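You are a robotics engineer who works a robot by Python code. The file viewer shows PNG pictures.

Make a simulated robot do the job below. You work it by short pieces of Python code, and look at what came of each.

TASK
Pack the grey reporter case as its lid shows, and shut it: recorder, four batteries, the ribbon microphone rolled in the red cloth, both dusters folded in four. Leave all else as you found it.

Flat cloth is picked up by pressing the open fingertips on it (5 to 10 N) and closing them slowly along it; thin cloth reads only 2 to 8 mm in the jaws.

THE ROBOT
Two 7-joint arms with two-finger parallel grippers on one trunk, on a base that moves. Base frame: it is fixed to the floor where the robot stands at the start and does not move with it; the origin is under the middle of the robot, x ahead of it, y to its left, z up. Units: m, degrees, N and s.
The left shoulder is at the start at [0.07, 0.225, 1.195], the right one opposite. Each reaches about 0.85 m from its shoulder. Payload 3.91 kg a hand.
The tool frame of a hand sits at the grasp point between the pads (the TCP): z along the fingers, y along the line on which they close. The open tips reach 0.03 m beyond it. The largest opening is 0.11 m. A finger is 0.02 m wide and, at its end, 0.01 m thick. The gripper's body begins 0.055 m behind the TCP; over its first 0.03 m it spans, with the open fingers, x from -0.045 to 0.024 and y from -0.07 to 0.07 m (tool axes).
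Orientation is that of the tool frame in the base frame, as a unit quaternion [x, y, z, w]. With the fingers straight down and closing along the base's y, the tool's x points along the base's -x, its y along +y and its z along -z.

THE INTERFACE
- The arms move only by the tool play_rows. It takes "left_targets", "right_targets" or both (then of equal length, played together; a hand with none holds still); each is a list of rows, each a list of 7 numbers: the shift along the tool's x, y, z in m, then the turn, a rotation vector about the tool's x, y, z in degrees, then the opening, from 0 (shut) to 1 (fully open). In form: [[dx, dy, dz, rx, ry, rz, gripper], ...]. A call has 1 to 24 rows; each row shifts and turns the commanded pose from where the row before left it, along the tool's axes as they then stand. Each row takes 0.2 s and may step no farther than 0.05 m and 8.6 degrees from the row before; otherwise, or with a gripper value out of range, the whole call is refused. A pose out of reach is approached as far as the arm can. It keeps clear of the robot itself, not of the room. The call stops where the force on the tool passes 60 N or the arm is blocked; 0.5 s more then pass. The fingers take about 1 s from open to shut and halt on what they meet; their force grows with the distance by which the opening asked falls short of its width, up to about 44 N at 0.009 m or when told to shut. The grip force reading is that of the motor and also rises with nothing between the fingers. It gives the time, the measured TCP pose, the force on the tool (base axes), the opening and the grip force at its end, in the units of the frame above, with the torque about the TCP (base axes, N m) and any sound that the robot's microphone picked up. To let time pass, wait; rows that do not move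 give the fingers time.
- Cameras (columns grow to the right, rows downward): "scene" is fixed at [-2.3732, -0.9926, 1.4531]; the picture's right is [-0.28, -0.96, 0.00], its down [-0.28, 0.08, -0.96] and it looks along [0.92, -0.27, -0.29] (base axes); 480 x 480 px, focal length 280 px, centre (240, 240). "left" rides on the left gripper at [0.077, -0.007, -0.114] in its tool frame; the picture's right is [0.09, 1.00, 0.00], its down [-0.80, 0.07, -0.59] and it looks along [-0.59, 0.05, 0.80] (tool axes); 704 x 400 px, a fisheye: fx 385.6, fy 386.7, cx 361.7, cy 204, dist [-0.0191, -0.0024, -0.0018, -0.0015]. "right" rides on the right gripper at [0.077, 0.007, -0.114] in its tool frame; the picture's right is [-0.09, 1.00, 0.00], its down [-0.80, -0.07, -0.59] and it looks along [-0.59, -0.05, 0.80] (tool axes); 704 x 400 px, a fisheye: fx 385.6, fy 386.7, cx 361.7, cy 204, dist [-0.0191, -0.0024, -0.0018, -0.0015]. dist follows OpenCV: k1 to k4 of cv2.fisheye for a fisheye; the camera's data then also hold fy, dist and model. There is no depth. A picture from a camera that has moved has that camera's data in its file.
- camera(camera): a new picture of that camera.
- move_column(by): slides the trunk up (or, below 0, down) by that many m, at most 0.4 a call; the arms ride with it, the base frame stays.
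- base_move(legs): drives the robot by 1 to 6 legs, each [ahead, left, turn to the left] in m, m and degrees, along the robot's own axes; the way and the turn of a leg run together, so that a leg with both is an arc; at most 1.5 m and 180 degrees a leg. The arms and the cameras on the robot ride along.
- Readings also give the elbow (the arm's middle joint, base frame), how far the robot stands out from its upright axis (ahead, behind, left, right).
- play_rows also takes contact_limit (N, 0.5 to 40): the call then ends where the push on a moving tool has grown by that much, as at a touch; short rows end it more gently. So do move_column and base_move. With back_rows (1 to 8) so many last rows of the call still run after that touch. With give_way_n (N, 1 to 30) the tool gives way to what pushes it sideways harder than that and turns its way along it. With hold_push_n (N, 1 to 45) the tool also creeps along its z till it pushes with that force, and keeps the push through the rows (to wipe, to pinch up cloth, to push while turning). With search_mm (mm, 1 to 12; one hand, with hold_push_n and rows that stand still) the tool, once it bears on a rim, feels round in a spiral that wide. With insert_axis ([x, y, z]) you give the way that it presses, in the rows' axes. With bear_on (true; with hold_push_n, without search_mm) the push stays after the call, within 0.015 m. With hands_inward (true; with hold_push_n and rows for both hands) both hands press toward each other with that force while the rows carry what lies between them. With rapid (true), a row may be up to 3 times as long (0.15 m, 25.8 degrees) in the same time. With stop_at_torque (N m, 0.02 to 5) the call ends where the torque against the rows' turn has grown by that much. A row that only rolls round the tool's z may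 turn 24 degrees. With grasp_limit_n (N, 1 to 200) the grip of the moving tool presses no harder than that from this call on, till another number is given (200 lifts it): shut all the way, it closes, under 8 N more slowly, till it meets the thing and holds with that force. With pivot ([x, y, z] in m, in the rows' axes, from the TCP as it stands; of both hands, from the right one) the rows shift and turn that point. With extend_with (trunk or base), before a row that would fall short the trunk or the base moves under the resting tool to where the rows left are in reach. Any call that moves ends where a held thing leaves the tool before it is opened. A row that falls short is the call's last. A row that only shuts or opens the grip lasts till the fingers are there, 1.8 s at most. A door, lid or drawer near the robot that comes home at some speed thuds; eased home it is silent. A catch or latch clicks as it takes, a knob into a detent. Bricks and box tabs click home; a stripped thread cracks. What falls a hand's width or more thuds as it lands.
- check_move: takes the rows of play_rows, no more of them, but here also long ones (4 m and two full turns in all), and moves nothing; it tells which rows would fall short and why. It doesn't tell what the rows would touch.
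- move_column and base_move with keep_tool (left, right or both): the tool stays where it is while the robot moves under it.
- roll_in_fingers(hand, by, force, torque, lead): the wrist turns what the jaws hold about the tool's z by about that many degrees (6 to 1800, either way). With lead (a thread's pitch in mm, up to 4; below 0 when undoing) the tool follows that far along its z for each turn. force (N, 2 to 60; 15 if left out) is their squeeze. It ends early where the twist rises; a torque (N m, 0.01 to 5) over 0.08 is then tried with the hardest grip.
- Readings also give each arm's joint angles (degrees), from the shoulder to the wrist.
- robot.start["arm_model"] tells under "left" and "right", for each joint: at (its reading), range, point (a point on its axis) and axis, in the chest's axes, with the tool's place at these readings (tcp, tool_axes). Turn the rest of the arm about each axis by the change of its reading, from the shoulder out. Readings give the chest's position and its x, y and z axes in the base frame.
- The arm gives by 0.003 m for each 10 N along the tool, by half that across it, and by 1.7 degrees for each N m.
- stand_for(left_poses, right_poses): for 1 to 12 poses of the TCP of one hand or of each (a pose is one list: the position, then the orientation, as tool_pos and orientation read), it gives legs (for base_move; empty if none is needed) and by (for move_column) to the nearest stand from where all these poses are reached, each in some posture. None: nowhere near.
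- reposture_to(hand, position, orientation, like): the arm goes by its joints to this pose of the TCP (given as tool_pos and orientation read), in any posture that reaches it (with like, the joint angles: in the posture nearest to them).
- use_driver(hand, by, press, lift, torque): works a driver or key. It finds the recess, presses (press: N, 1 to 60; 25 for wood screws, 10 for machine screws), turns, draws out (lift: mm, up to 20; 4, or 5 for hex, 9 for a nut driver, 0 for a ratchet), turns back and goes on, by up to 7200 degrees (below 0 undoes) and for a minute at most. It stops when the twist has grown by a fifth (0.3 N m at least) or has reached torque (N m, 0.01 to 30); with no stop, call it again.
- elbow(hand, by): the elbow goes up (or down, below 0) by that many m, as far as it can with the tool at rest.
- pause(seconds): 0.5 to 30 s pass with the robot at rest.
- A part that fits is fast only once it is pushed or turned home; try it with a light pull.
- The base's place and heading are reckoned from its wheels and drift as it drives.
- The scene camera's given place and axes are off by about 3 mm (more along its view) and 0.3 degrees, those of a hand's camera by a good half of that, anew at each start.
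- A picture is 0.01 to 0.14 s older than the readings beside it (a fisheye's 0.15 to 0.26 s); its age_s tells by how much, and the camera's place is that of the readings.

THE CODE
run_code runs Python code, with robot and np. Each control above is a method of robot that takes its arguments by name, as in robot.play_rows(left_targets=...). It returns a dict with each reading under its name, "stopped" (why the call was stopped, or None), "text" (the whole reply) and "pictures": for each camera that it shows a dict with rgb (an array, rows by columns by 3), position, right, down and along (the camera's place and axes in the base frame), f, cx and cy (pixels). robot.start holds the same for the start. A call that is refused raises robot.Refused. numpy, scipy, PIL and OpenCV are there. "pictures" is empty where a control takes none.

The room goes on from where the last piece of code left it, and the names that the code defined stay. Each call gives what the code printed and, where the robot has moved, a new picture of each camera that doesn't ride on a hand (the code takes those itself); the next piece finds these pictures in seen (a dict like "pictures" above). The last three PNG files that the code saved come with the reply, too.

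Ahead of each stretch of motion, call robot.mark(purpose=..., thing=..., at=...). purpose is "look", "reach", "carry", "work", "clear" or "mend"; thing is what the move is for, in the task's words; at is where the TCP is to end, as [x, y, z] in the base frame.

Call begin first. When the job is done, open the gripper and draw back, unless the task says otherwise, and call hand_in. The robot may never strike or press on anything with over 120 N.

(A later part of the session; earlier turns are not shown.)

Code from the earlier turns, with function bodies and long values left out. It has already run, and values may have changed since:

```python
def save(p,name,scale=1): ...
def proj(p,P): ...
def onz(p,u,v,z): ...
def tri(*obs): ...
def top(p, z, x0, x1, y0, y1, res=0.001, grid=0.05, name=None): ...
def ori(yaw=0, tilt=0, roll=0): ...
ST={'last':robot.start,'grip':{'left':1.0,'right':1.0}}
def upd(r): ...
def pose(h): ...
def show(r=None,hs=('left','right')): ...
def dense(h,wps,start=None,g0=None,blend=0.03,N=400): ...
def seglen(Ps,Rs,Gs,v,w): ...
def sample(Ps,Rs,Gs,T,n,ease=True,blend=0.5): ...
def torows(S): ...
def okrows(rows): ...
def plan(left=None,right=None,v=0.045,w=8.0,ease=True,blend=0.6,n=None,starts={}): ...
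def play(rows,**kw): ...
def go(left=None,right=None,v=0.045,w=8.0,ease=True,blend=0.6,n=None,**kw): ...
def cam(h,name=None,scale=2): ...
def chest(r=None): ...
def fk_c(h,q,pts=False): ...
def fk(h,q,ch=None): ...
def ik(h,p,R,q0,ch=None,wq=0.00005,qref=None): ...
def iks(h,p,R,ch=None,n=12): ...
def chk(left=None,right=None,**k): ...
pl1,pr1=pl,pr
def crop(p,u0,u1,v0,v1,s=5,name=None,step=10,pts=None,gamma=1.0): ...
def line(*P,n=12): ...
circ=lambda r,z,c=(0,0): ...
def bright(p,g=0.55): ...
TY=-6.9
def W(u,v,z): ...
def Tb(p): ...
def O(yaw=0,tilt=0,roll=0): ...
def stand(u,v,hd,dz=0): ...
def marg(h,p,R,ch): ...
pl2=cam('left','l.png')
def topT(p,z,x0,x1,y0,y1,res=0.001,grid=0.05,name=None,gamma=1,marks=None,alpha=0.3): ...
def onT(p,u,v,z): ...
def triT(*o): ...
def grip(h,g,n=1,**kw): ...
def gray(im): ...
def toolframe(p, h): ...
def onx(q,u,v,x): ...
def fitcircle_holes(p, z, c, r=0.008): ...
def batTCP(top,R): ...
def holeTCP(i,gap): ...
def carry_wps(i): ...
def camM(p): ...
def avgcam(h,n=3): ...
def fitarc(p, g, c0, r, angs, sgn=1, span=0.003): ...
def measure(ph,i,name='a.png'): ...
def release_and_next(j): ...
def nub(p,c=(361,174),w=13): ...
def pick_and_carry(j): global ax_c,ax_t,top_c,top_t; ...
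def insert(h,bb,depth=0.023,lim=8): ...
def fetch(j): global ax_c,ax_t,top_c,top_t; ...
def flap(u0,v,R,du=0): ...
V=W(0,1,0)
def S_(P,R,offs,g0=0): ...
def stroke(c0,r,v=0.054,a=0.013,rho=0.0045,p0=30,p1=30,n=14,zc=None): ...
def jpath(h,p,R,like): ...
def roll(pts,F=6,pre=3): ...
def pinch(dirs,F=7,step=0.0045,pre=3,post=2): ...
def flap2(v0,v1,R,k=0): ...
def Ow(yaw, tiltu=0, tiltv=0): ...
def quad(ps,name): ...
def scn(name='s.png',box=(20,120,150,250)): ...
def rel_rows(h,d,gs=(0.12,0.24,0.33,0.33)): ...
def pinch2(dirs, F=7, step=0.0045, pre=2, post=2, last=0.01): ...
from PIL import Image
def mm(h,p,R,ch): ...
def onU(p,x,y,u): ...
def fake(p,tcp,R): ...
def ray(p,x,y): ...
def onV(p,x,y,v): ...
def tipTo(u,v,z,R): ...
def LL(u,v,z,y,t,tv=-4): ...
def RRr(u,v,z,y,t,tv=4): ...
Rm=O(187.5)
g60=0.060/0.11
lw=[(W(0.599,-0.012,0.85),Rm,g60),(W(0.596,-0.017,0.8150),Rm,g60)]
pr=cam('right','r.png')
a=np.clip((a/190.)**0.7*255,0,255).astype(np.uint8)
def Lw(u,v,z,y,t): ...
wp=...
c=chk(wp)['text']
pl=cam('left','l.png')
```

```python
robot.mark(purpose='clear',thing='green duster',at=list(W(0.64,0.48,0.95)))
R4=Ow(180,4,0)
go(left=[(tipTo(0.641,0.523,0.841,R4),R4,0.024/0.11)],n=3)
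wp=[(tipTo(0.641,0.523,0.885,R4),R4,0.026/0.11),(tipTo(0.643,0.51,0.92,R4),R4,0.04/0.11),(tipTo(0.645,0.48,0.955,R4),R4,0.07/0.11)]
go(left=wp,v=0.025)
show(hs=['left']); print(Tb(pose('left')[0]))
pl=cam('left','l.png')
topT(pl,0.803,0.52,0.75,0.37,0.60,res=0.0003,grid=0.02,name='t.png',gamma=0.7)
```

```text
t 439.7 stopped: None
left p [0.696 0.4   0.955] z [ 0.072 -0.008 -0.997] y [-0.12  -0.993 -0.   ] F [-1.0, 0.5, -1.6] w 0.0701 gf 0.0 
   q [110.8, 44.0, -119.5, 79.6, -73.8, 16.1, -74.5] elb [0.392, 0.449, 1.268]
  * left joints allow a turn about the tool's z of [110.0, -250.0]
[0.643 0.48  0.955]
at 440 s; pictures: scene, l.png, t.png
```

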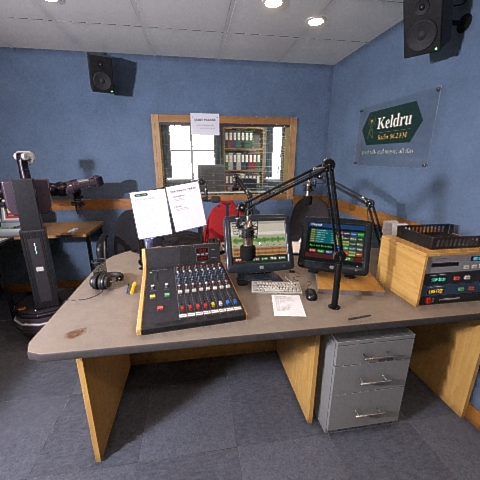

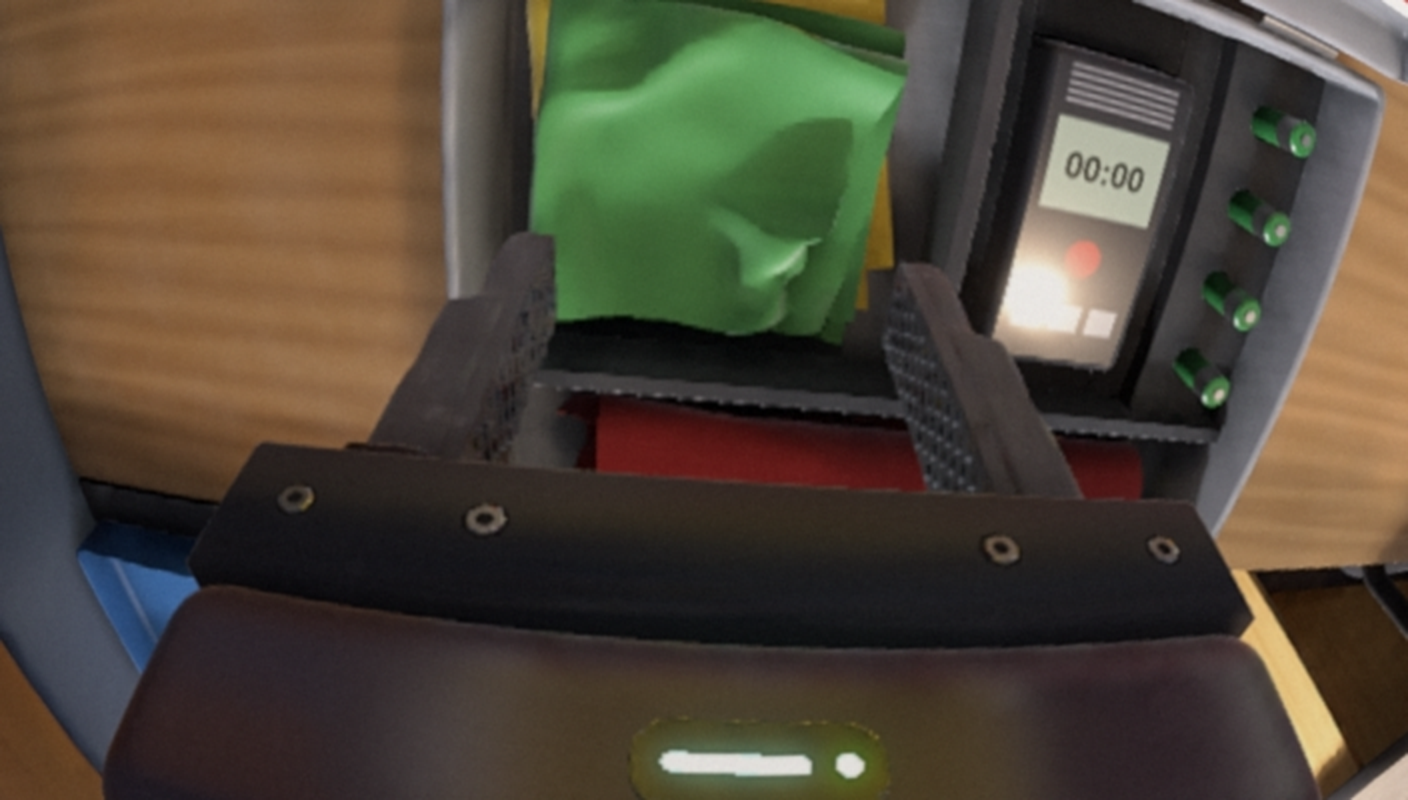

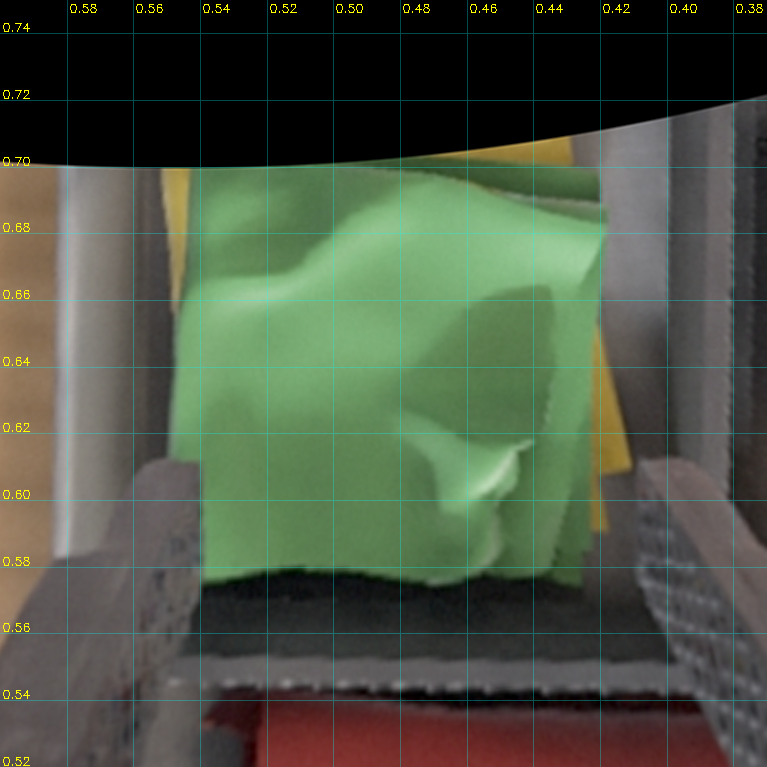

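```python
pl=avgcam('left',6); plgr=pl
a=np.asarray(pl['rgb']).astype(float)[80:190,330:460]
a=np.clip((a/170.)**0.75*255,0,255).astype(np.uint8)
Image.fromarray(a).resize((1300,1100),Image.BICUBIC).save('c.png')
a=np.asarray(pl['rgb']).astype(float)[0:200,250:480]
a=np.clip((a/190.)**0.75*255,0,255).astype(np.uint8)
Image.fromarray(a).resize((1150,1000),Image.BICUBIC).save('c2.png')
```

```text
at 440 s; pictures: c.png, c2.png
```

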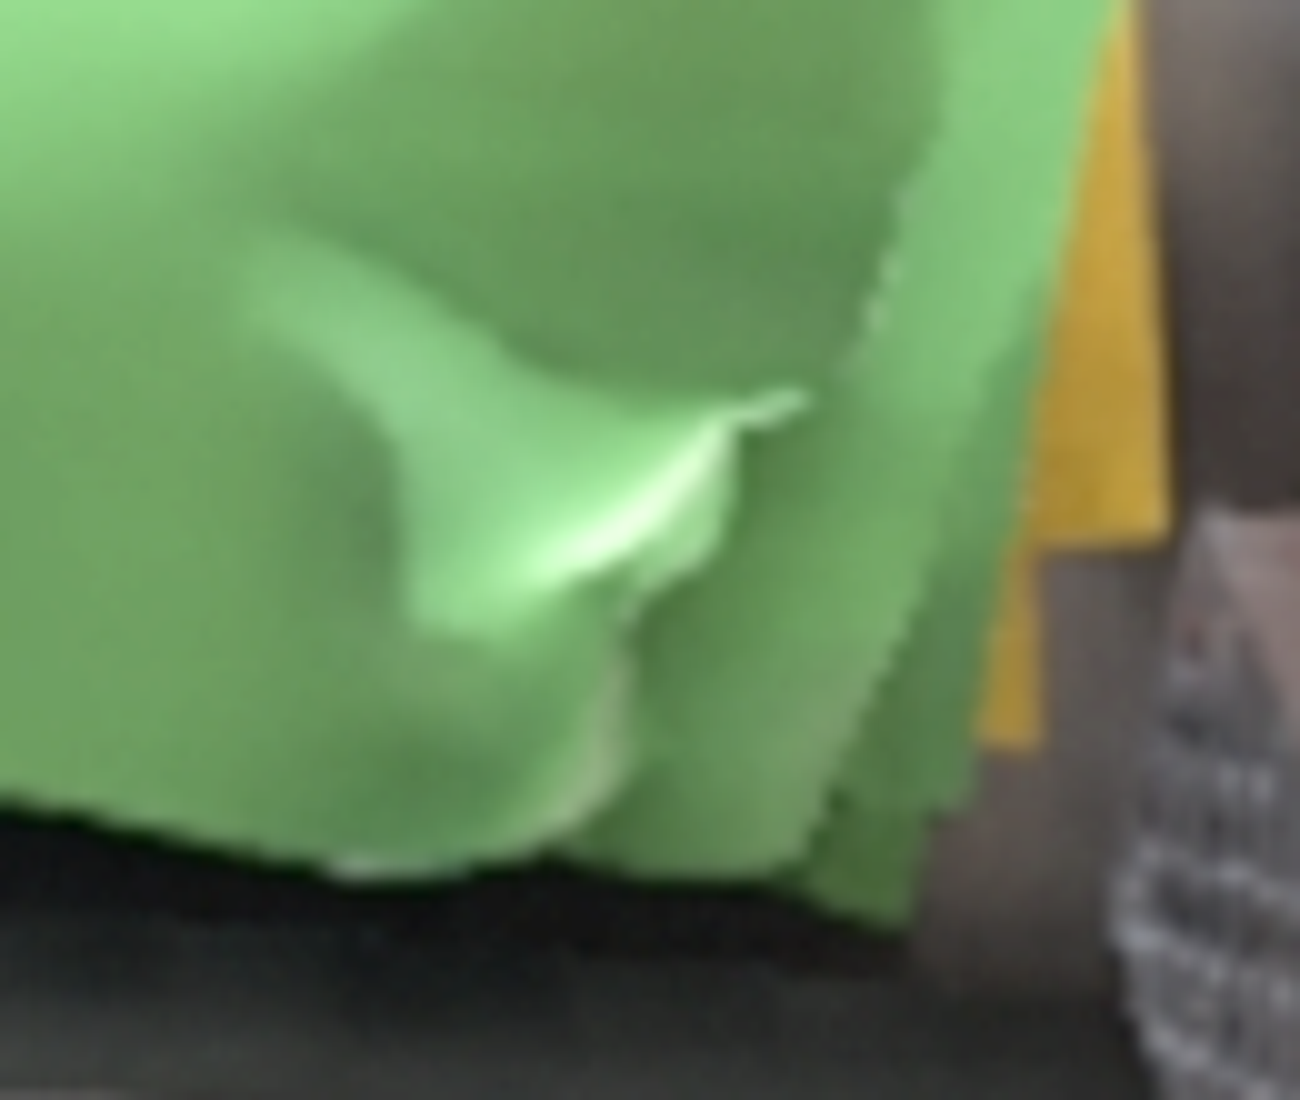

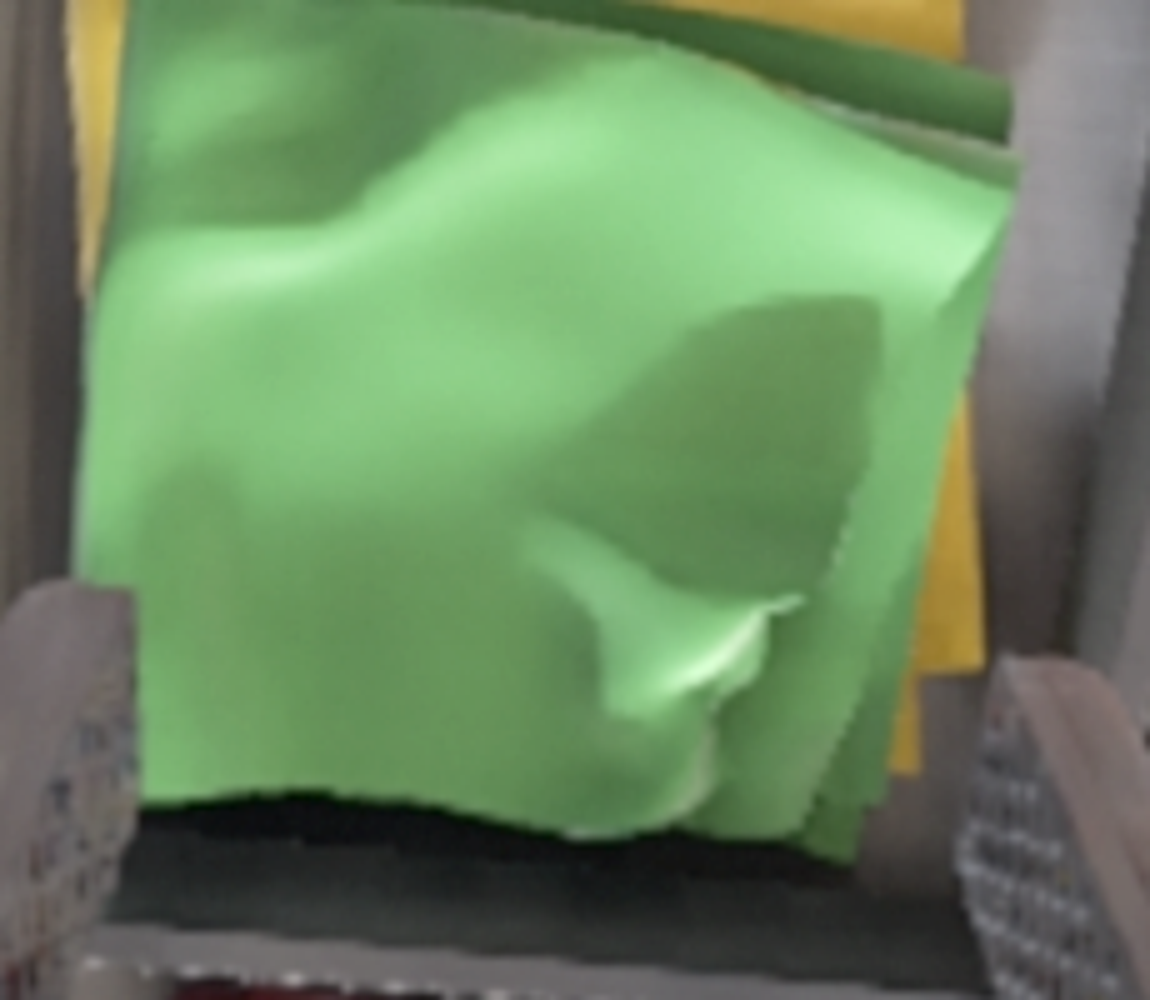

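```python
for n in ['pl2','pr1','pl1']:
    Image.fromarray(np.asarray(globals()[n]['rgb']).astype(np.uint8)).resize((1408,800),Image.BICUBIC).save(n+'.png')
    print(n,Tb(np.array(globals()[n]['position'])))
sc=robot.camera(camera='scene')['pictures']['scene']
```

```text
pl2 [0.663 0.183 1.29 ]
pr1 [ 0.414 -0.144  1.211]
pl1 [0.425 0.361 1.291]
at 440 s; pictures: pl2.png, pr1.png, pl1.png
```

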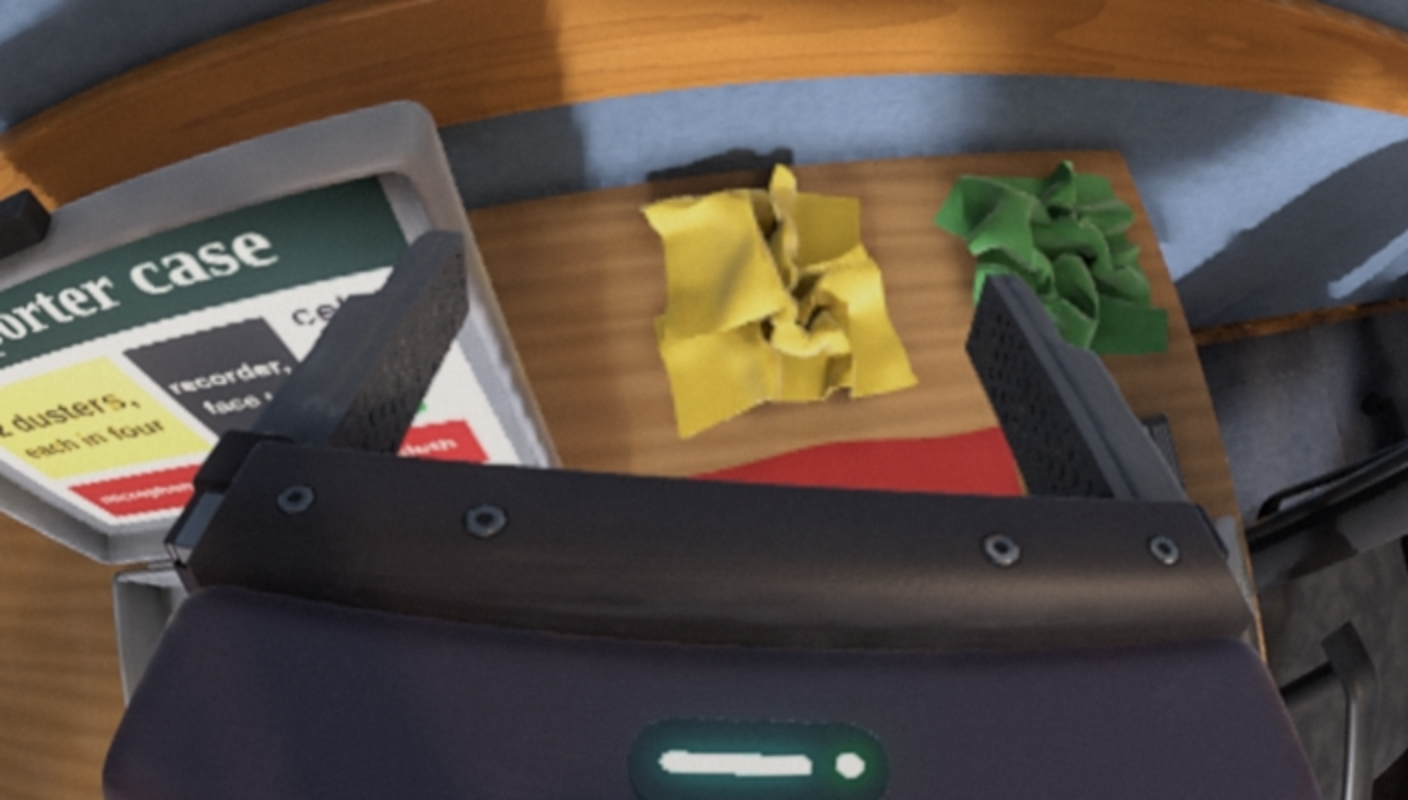

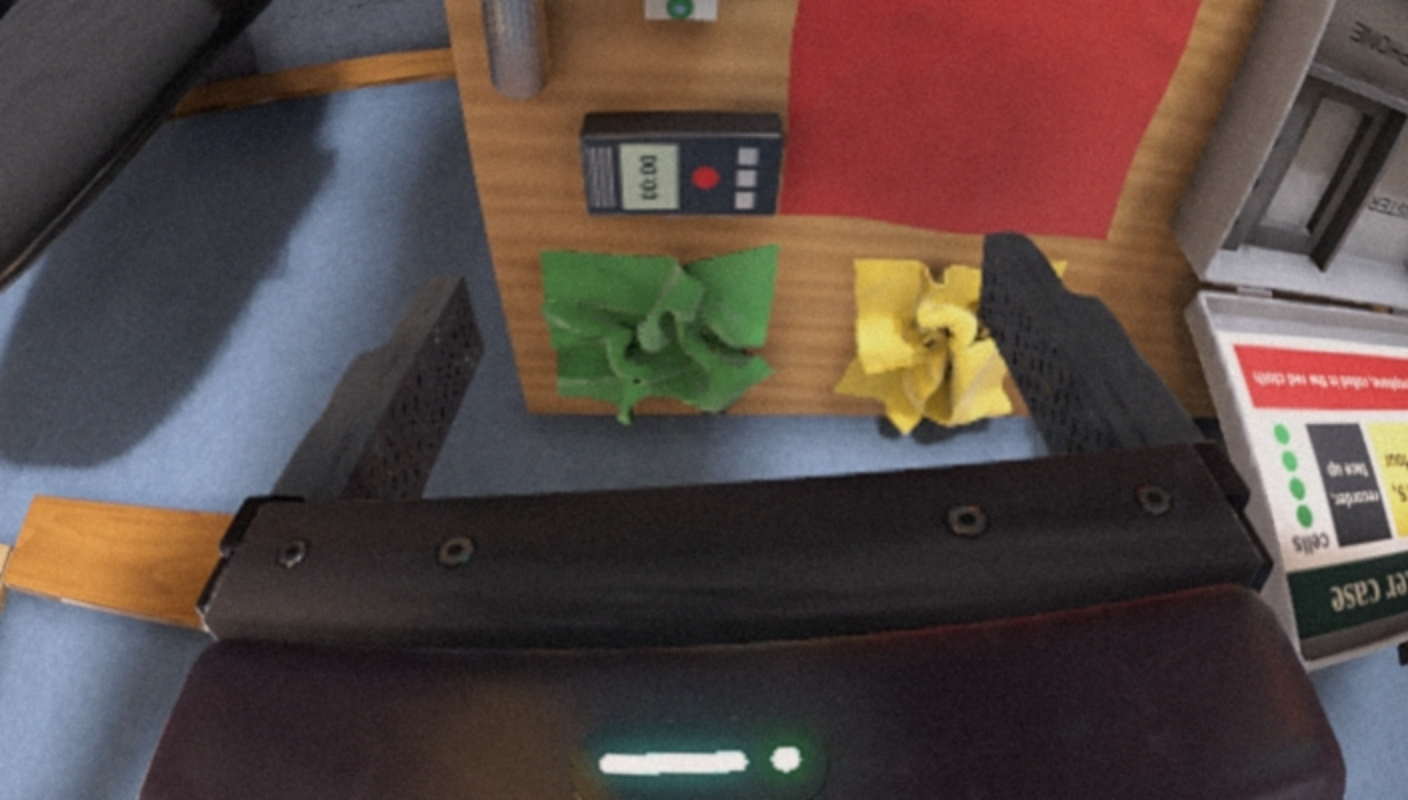

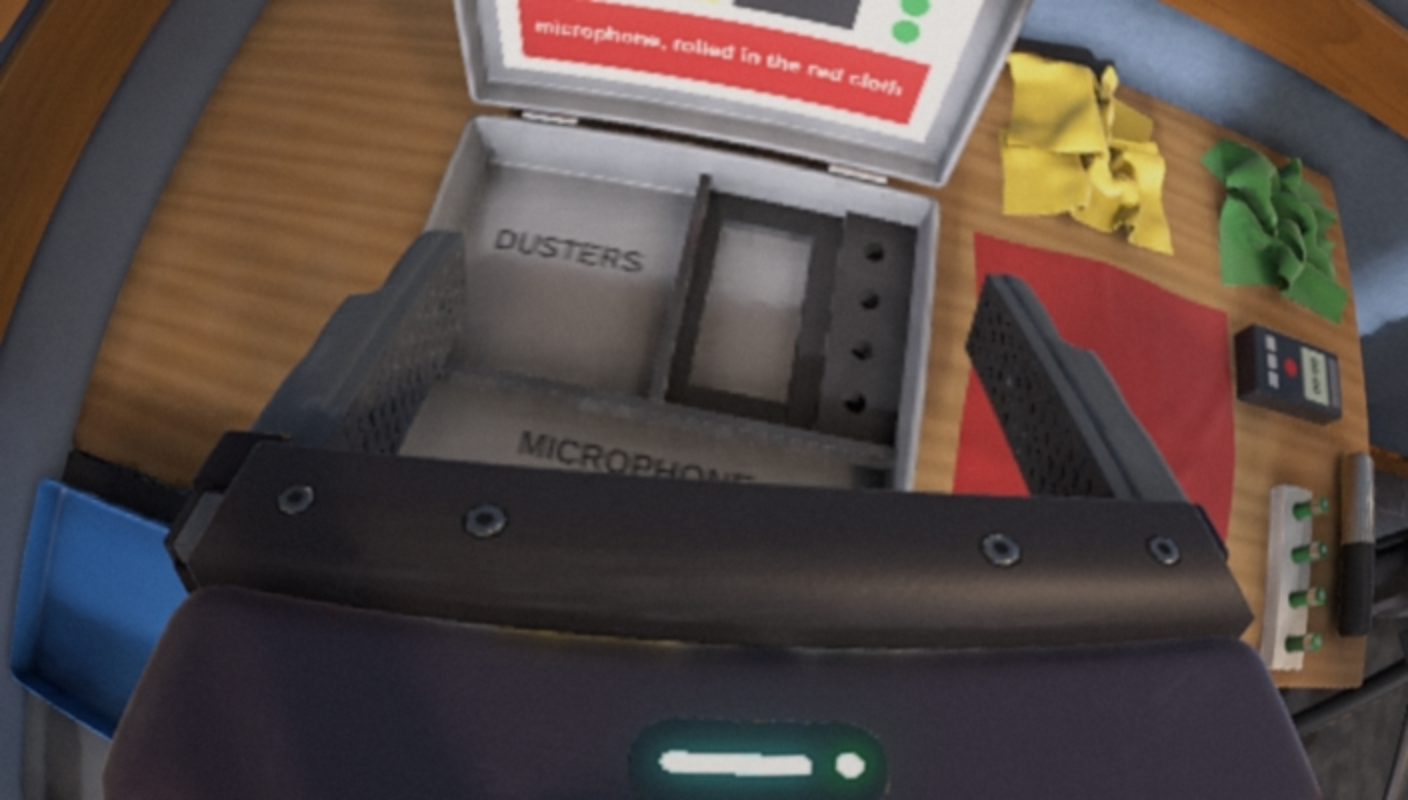

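```python
x,y,h=ST['last']['robot x, y, heading']; b=Tb(np.array([x,y,0])); hd=h-TY; print(b,hd,ST['last']['trunk travel left (down, up)'],ST['last']['chest position'])
def arcp(a,r=0.30,off=0.018,hu=0.735,hz=0.85,v=0.397):
    a=np.radians(a); return np.array([hu-r*np.cos(a)+off*np.sin(a),v,hz+r*np.sin(a)+off*np.cos(a)])
for dz in (0.10,0.17,0.24):
    ch=stand(b[0],b[1],hd,dz); print('dz',dz)
    for t0,t1 in [(28,50)]:
        q=np.array(ST['last']['left_joint angles'],float)
        for a in (102,80,60,40,20,0):
            t=t1+(t0-t1)*a/102; R=Ow(180,t,0); p=W(*arcp(a))-0.022*R.apply([0,0,1])
            q,e,m=ik('left',p,R,q,ch); print('   ',a,round(t),Tb(p),round(e*1000),round(m),np.round(q))
```

```text
[ 0.202 -0.     0.   ] 19.1 [-0.691, 0.249] [0.2061, -0.0223, 1.1958]
dz 0.1
    102 28 [0.805 0.397 1.159] 0 22 [ 110.   28. -109.   64.  -62.   11.  -68.]
    80 33 [0.689 0.397 1.167] 0 20 [ 114.   53. -104.  101.  -64.   -1.  -60.]
    60 37 [0.587 0.397 1.136] 0 19 [102.  76. -91. 125. -65. -10. -61.]
    40 41 [0.502 0.397 1.073] 0 3 [ 67. 100. -75. 141. -43. -17. -75.]
    20 46 [0.444 0.397 0.985] 0 4 [  24.  108.  -75.  140.    7.  -19. -103.]
    0 50 [0.418 0.397 0.882] 0 19 [   0.   91.  -73.  125.   31.  -14. -119.]
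dz 0.17
    102 28 [0.805 0.397 1.159] 0 24 [ 100.   30. -103.   65.  -60.    2.  -71.]
    80 33 [0.689 0.397 1.167] 0 24 [ 99.  55. -98. 102. -60. -10. -64.]
    60 37 [0.587 0.397 1.136] 0 20 [ 79.  77. -82. 124. -56. -19. -69.]
    40 41 [0.502 0.397 1.073] 0 8 [ 45.  97. -72. 136. -24. -24. -87.]
    20 46 [0.444 0.397 0.985] 0 14 [   9.   96.  -70.  130.   16.  -20. -111.]
    0 50 [0.418 0.397 0.882] 0 33 [  -0.   79.  -75.  111.   32.  -11. -122.]
dz 0.24
    102 28 [0.805 0.397 1.159] 0 28 [ 89.  30. -97.  63. -56.  -4. -77.]
    80 33 [0.689 0.397 1.167] 0 29 [ 83.  56. -89. 100. -55. -17. -71.]
    60 37 [0.587 0.397 1.136] 0 23 [ 58.  75. -73. 121. -44. -25. -79.]
    40 41 [0.502 0.397 1.073] 0 16 [ 26.  89. -68. 128. -10. -26. -99.]
    20 46 [0.444 0.397 0.985] 0 26 [   6.   84.  -72.  118.   20.  -18. -117.]
    0 50 [0.418 0.397 0.882] 0 48 [   2.   67.  -79.   96.   33.   -7. -122.]
at 440 s; pictures: none, as the robot has not moved
```

```python
show()
p=scn()
pl=cam('left','l.png'); pr=cam('right','r.png')
```

```text
t 439.7 stopped: None
left p [0.696 0.4   0.955] z [ 0.072 -0.008 -0.997] y [-0.12  -0.993 -0.   ] F [-1.0, 0.5, -1.6] w 0.0701 gf 0.0 
   q [110.8, 44.0, -119.5, 79.6, -73.8, 16.1, -74.5] elb [0.392, 0.449, 1.268]
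right p [ 0.643 -0.258  0.95 ] z [ 0.002 -0.004 -1.   ] y [-0.118 -0.993  0.004] F [0.5, 0.0, -0.5] w 0.029 gf 0.3 
   q [124.8, 73.5, -124.8, 123.1, -83.9, 6.8, -23.9] elb [0.466, -0.485, 1.244]
  * left joints allow a turn about the tool's z of [110.0, -250.0]
at 440 s; pictures: s.png, l.png, r.png
```

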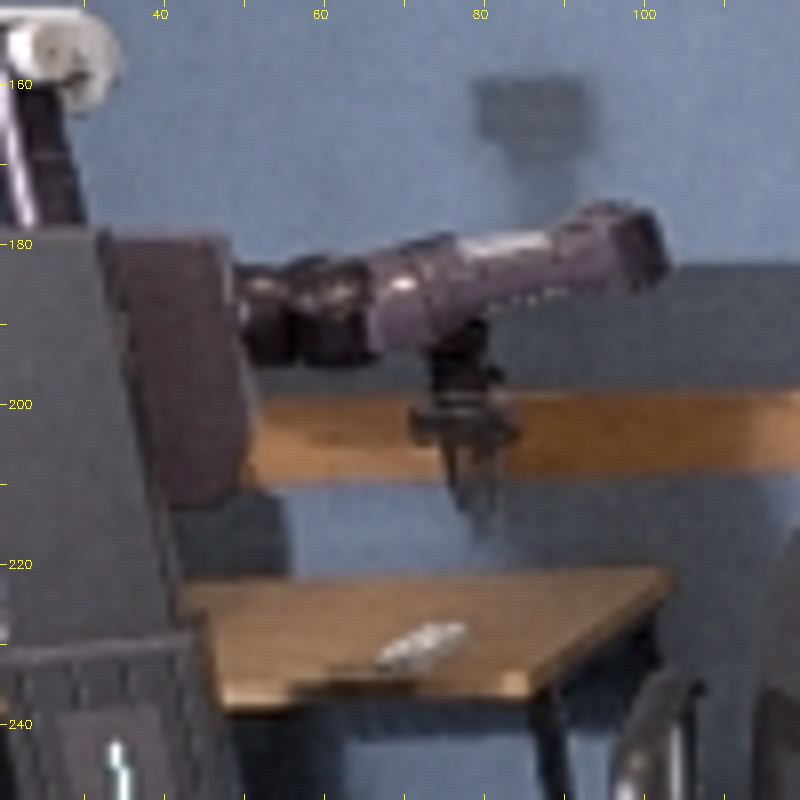

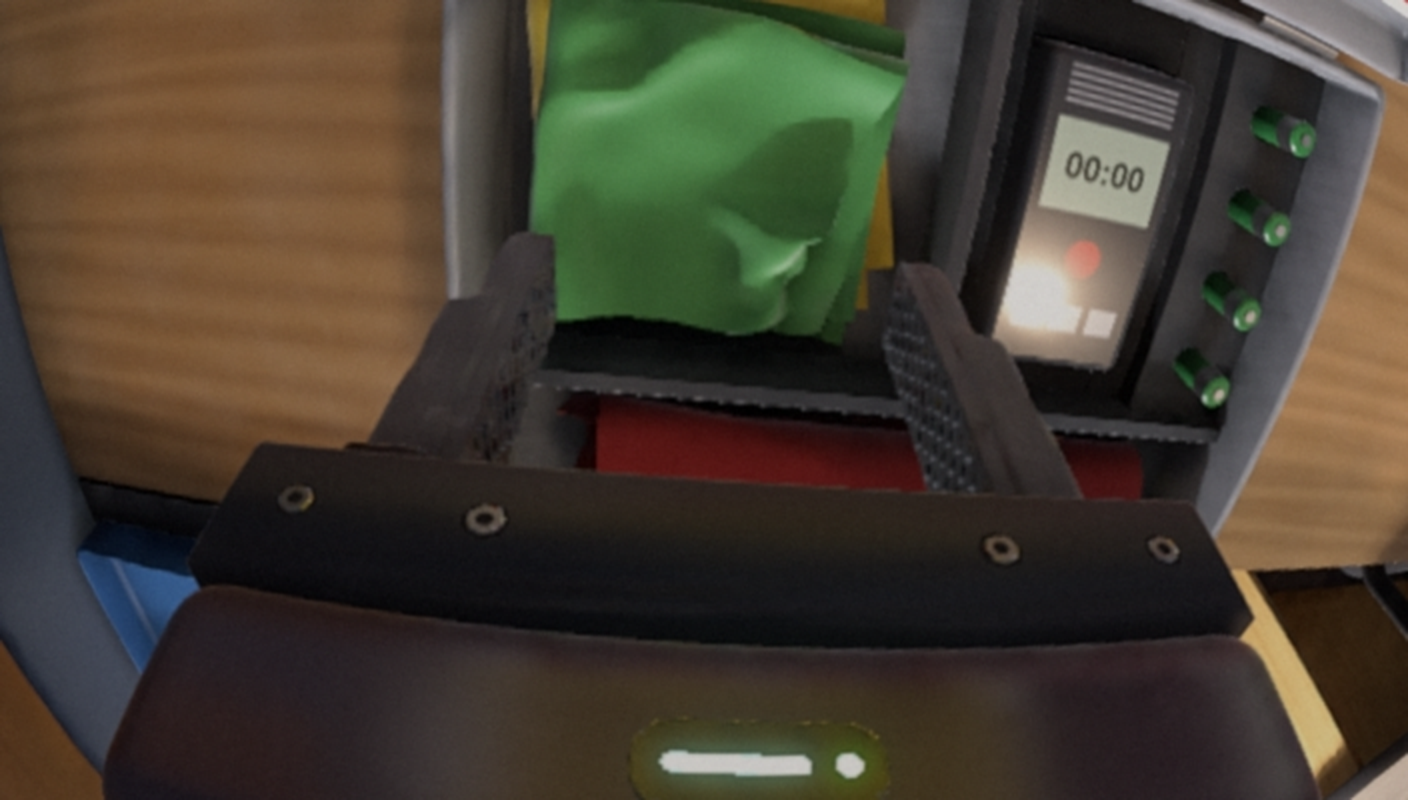

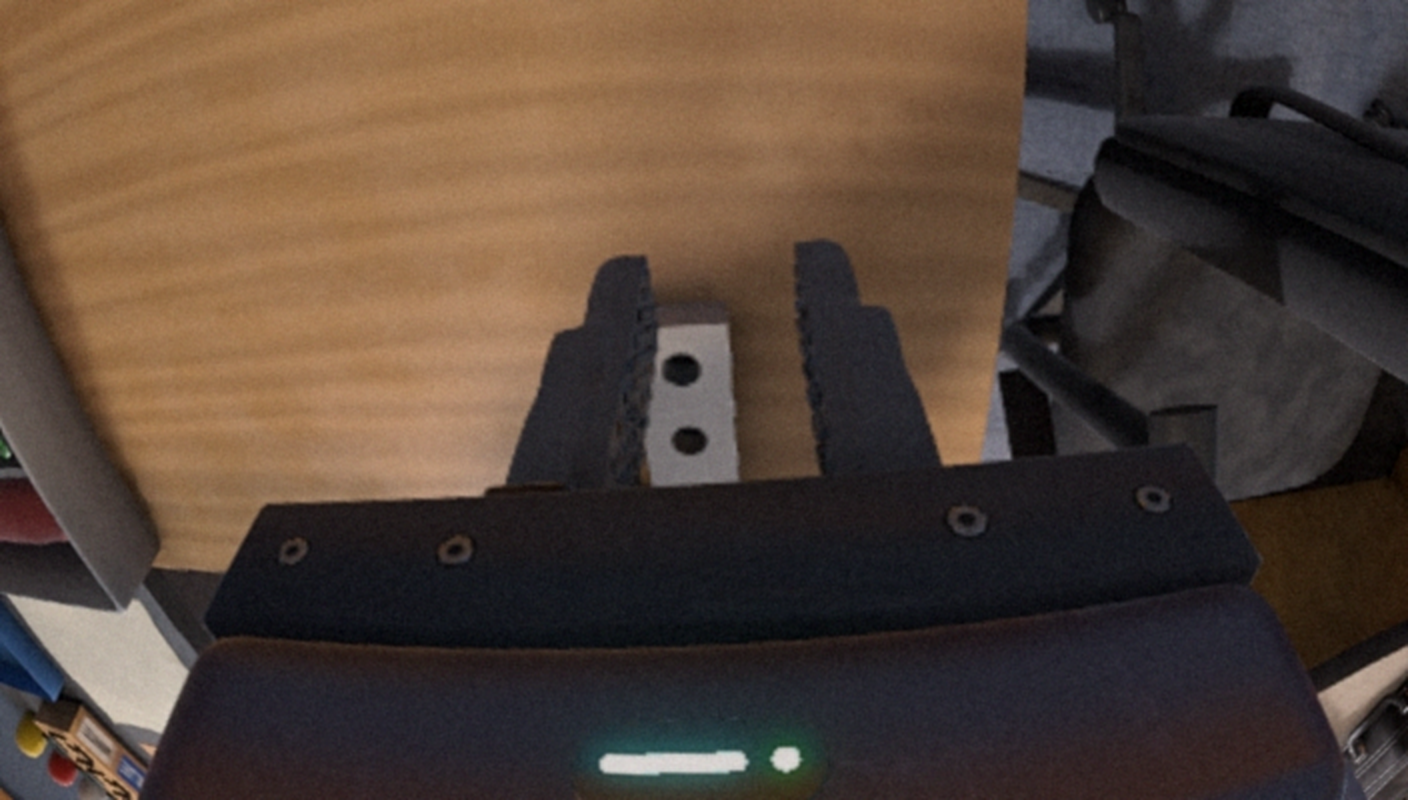

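```python
for nm,q in (('a.png',pl2),('b.png',pr1),('c.png',pl1)):
    im=Image.fromarray(bright(q,0.7)['rgb'] if isinstance(bright(q,0.7),dict) else q['rgb']); im=im.resize((im.width*2,im.height*2),Image.LANCZOS); im.save(nm)
    print(Tb(q['position']).round(3), Tb(q['along']).round(2))
```

```text
[0.663 0.183 1.29 ] [ 0.25 -0.12 -0.96]
[ 0.414 -0.144  1.211] [ 0.79  0.04 -0.61]
[0.425 0.361 1.291] [ 0.28 -0.02 -0.96]
at 440 s; pictures: a.png, b.png, c.png
```

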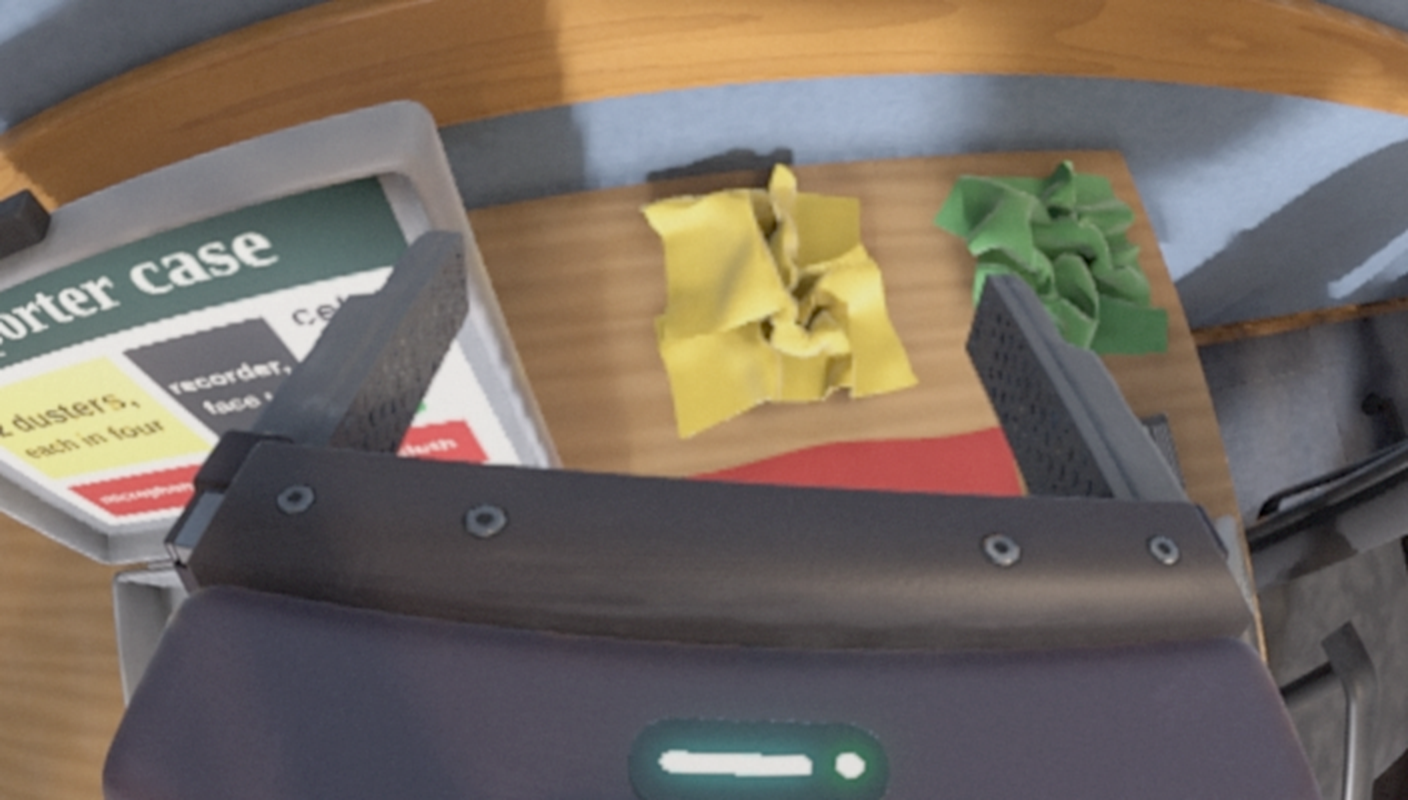

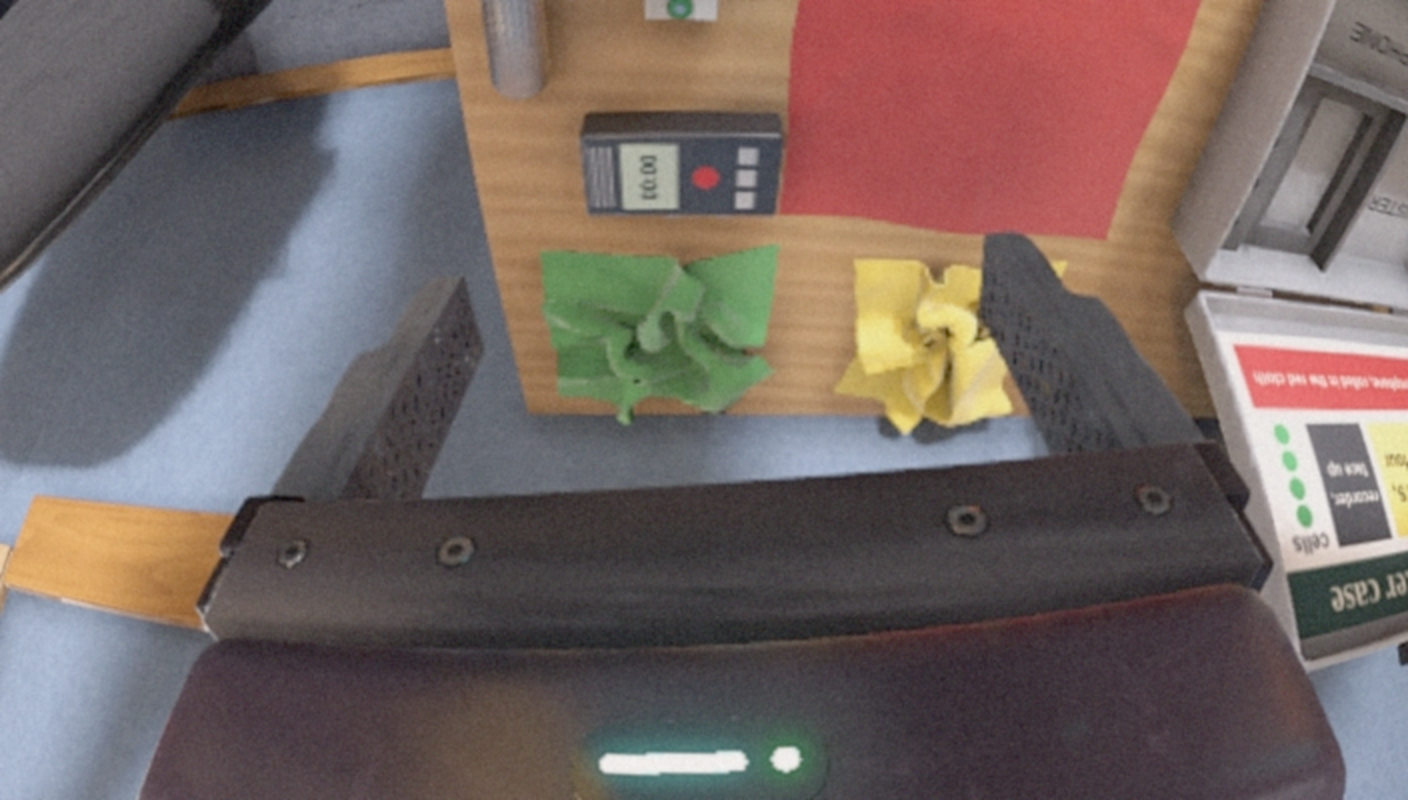

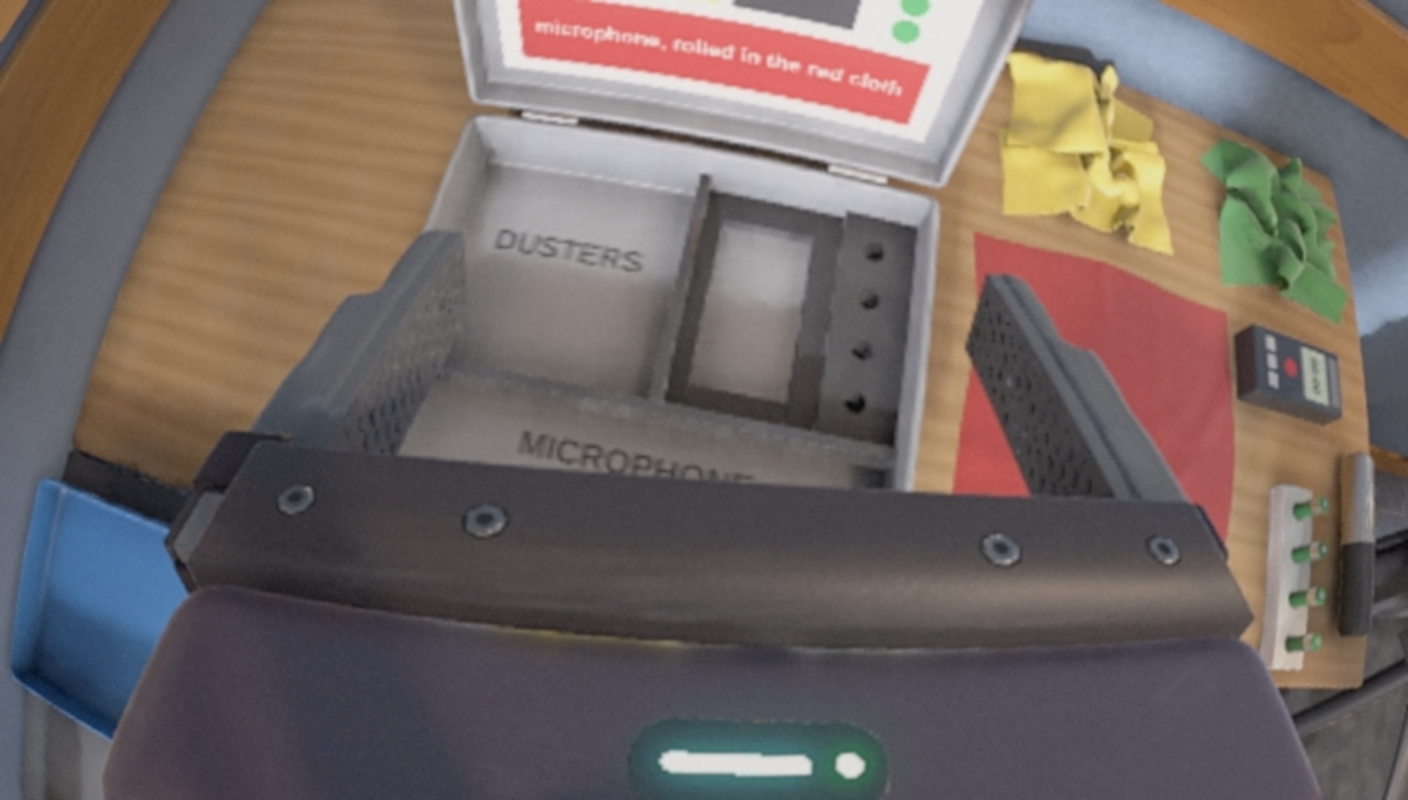

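```python
robot.mark(purpose='reach',thing='lid of the reporter case',at=[float(x) for x in W(0.79,0.397,1.165)])
r=upd(robot.move_column(by=0.24))
show()
print(Tb(pose('left')[0]))
pa=cam('left','l.png')
chk([(W(0.70,0.40,1.20),Ow(180,45,0),0.8)])
```

```text
t 443.0 stopped: None
left p [0.696 0.399 1.194] z [ 0.069 -0.01  -0.998] y [-0.122 -0.993  0.002] F [1.5, -0.2, -1.9] w 0.0701 gf 0.0 
   q [111.7, 43.8, -121.0, 80.1, -72.9, 16.8, -73.9] elb [0.391, 0.449, 1.511]
right p [ 0.644 -0.258  1.19 ] z [ 0.002 -0.004 -1.   ] y [-0.118 -0.993  0.004] F [0.8, 0.4, 0.7] w 0.029 gf 0.0 
   q [124.8, 73.5, -124.9, 123.1, -83.8, 6.7, -23.8] elb [0.466, -0.485, 1.484]
[0.643 0.48  1.194]
CHECK: every row is in reach
at 443 s; pictures: scene, l.png
```

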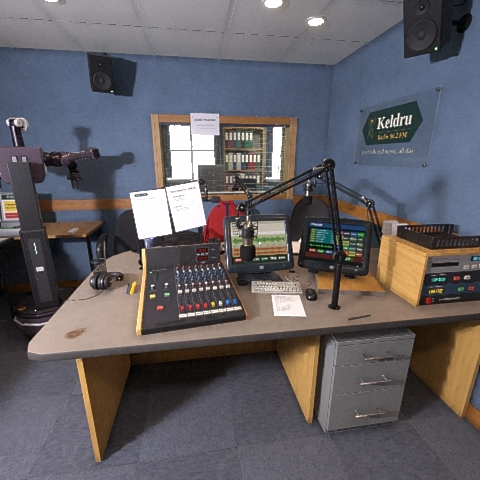

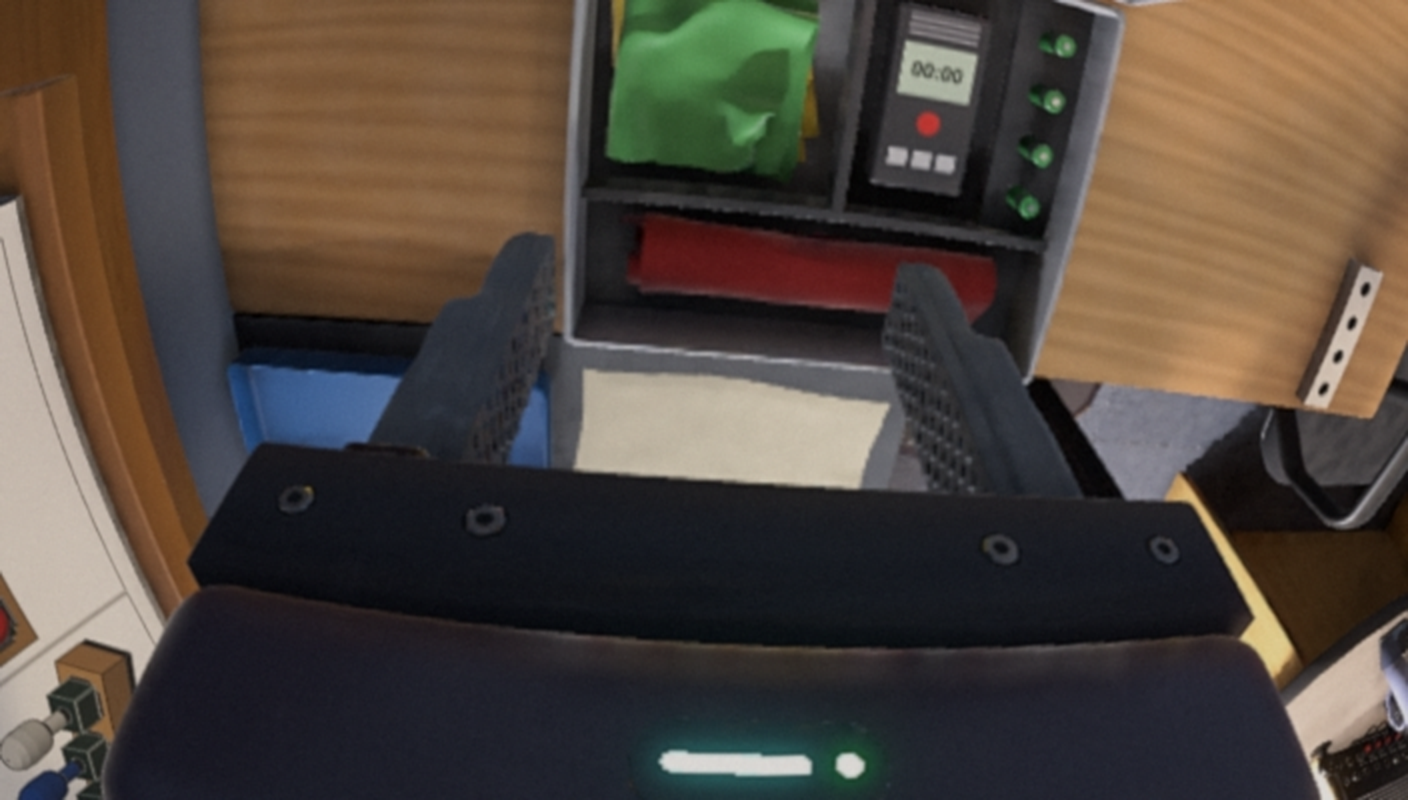

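```python
for xy in [(14,96),(26,106),(20,119),(6,108)]:
    print(xy,[onV(pl2,*xy,v).round(3) for v in (0.37,0.38)])
print([onV(pr1,699,323,v).round(3) for v in (0.37,0.38)],[onV(pr1,701,332,v).round(3) for v in (0.37,0.38)])
Ra=Ow(180,30,0); zt=Tb(Ra.apply([0,0,1]));
Tc=np.array([0.805,0.397,1.145])
Pa=Tc-0.09*zt; print(Pa,zt)
chk([(W(*Pa),Ra,0.85)])
```

```text
(14, 96) [array([0.809, 0.37 , 1.14 ]), array([0.817, 0.38 , 1.132])]
(26, 106) [array([0.809, 0.37 , 1.125]), array([0.817, 0.38 , 1.116])]
(20, 119) [array([0.797, 0.37 , 1.128]), array([0.805, 0.38 , 1.12 ])]
(6, 108) [array([0.797, 0.37 , 1.145]), array([0.805, 0.38 , 1.137])]
[array([0.805, 0.37 , 1.127]), array([0.812, 0.38 , 1.125])] [array([0.806, 0.37 , 1.142]), array([0.814, 0.38 , 1.14 ])]
[0.76  0.397 1.223] [ 0.5   -0.    -0.866]
CHECK: every row is in reach
at 443 s; pictures: scene
```

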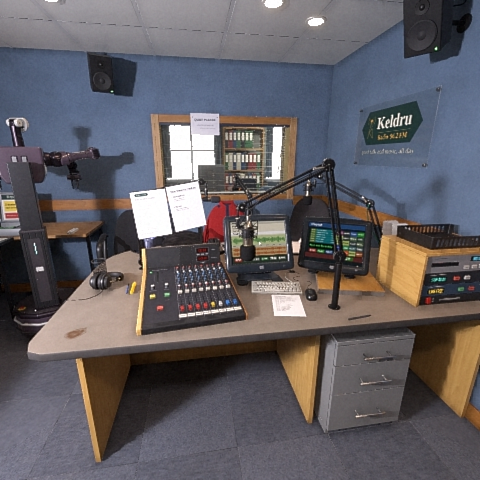

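```python
Tc=np.array([0.803,0.397,1.135])
Pa=Tc-0.085*zt
robot.mark(purpose='reach',thing='tab of the lid',at=[float(x) for x in W(*(Tc-0.02*zt))])
go(left=[(W(*Pa),Ra,0.80)],v=0.035)
show(['left']); print(Tb(pose('left')[0]))
robot.pause(seconds=0.5) if False else None
pb=cam('left','l.png')
```

```text
Traceback (most recent call last):
  File "code159", line 5, in <module>
    show(['left']); print(Tb(pose('left')[0]))
    ~~~~^^^^^^^^^^
  File "code4", line 15, in show
    print('t',r['time'],'stopped:',r['stopped'])
              ~^^^^^^^^
TypeError: list indices must be integers or slices, not str
at 445 s; pictures: scene
```

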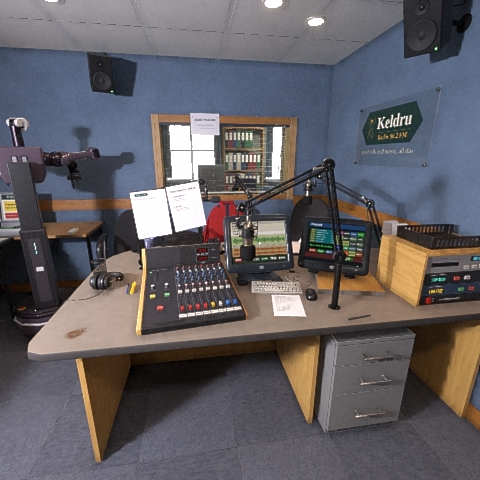

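```python
show(hs=['left']); print(Tb(pose('left')[0]))
pb=avgcam('left',4)
im=Image.fromarray(bright(pb,0.7)['rgb']); im.resize((1408,800),Image.LANCZOS).save('l.png')
print(Tb(pb['position']))
```

```text
t 445.1 stopped: None
left p [0.802 0.303 1.21 ] z [ 0.494 -0.061 -0.868] y [-0.122 -0.993  0.001] F [-1.1, 0.0, -1.0] w 0.0871 gf 0.0 
   q [105.2, 40.6, -112.2, 85.2, -51.8, -0.9, -62.9] elb [0.411, 0.439, 1.492]
  * left joints allow a turn about the tool's z of [120.0, -260.0]
[0.76  0.398 1.21 ]
[0.77  0.404 1.347]
at 445 s; pictures: l.png
```

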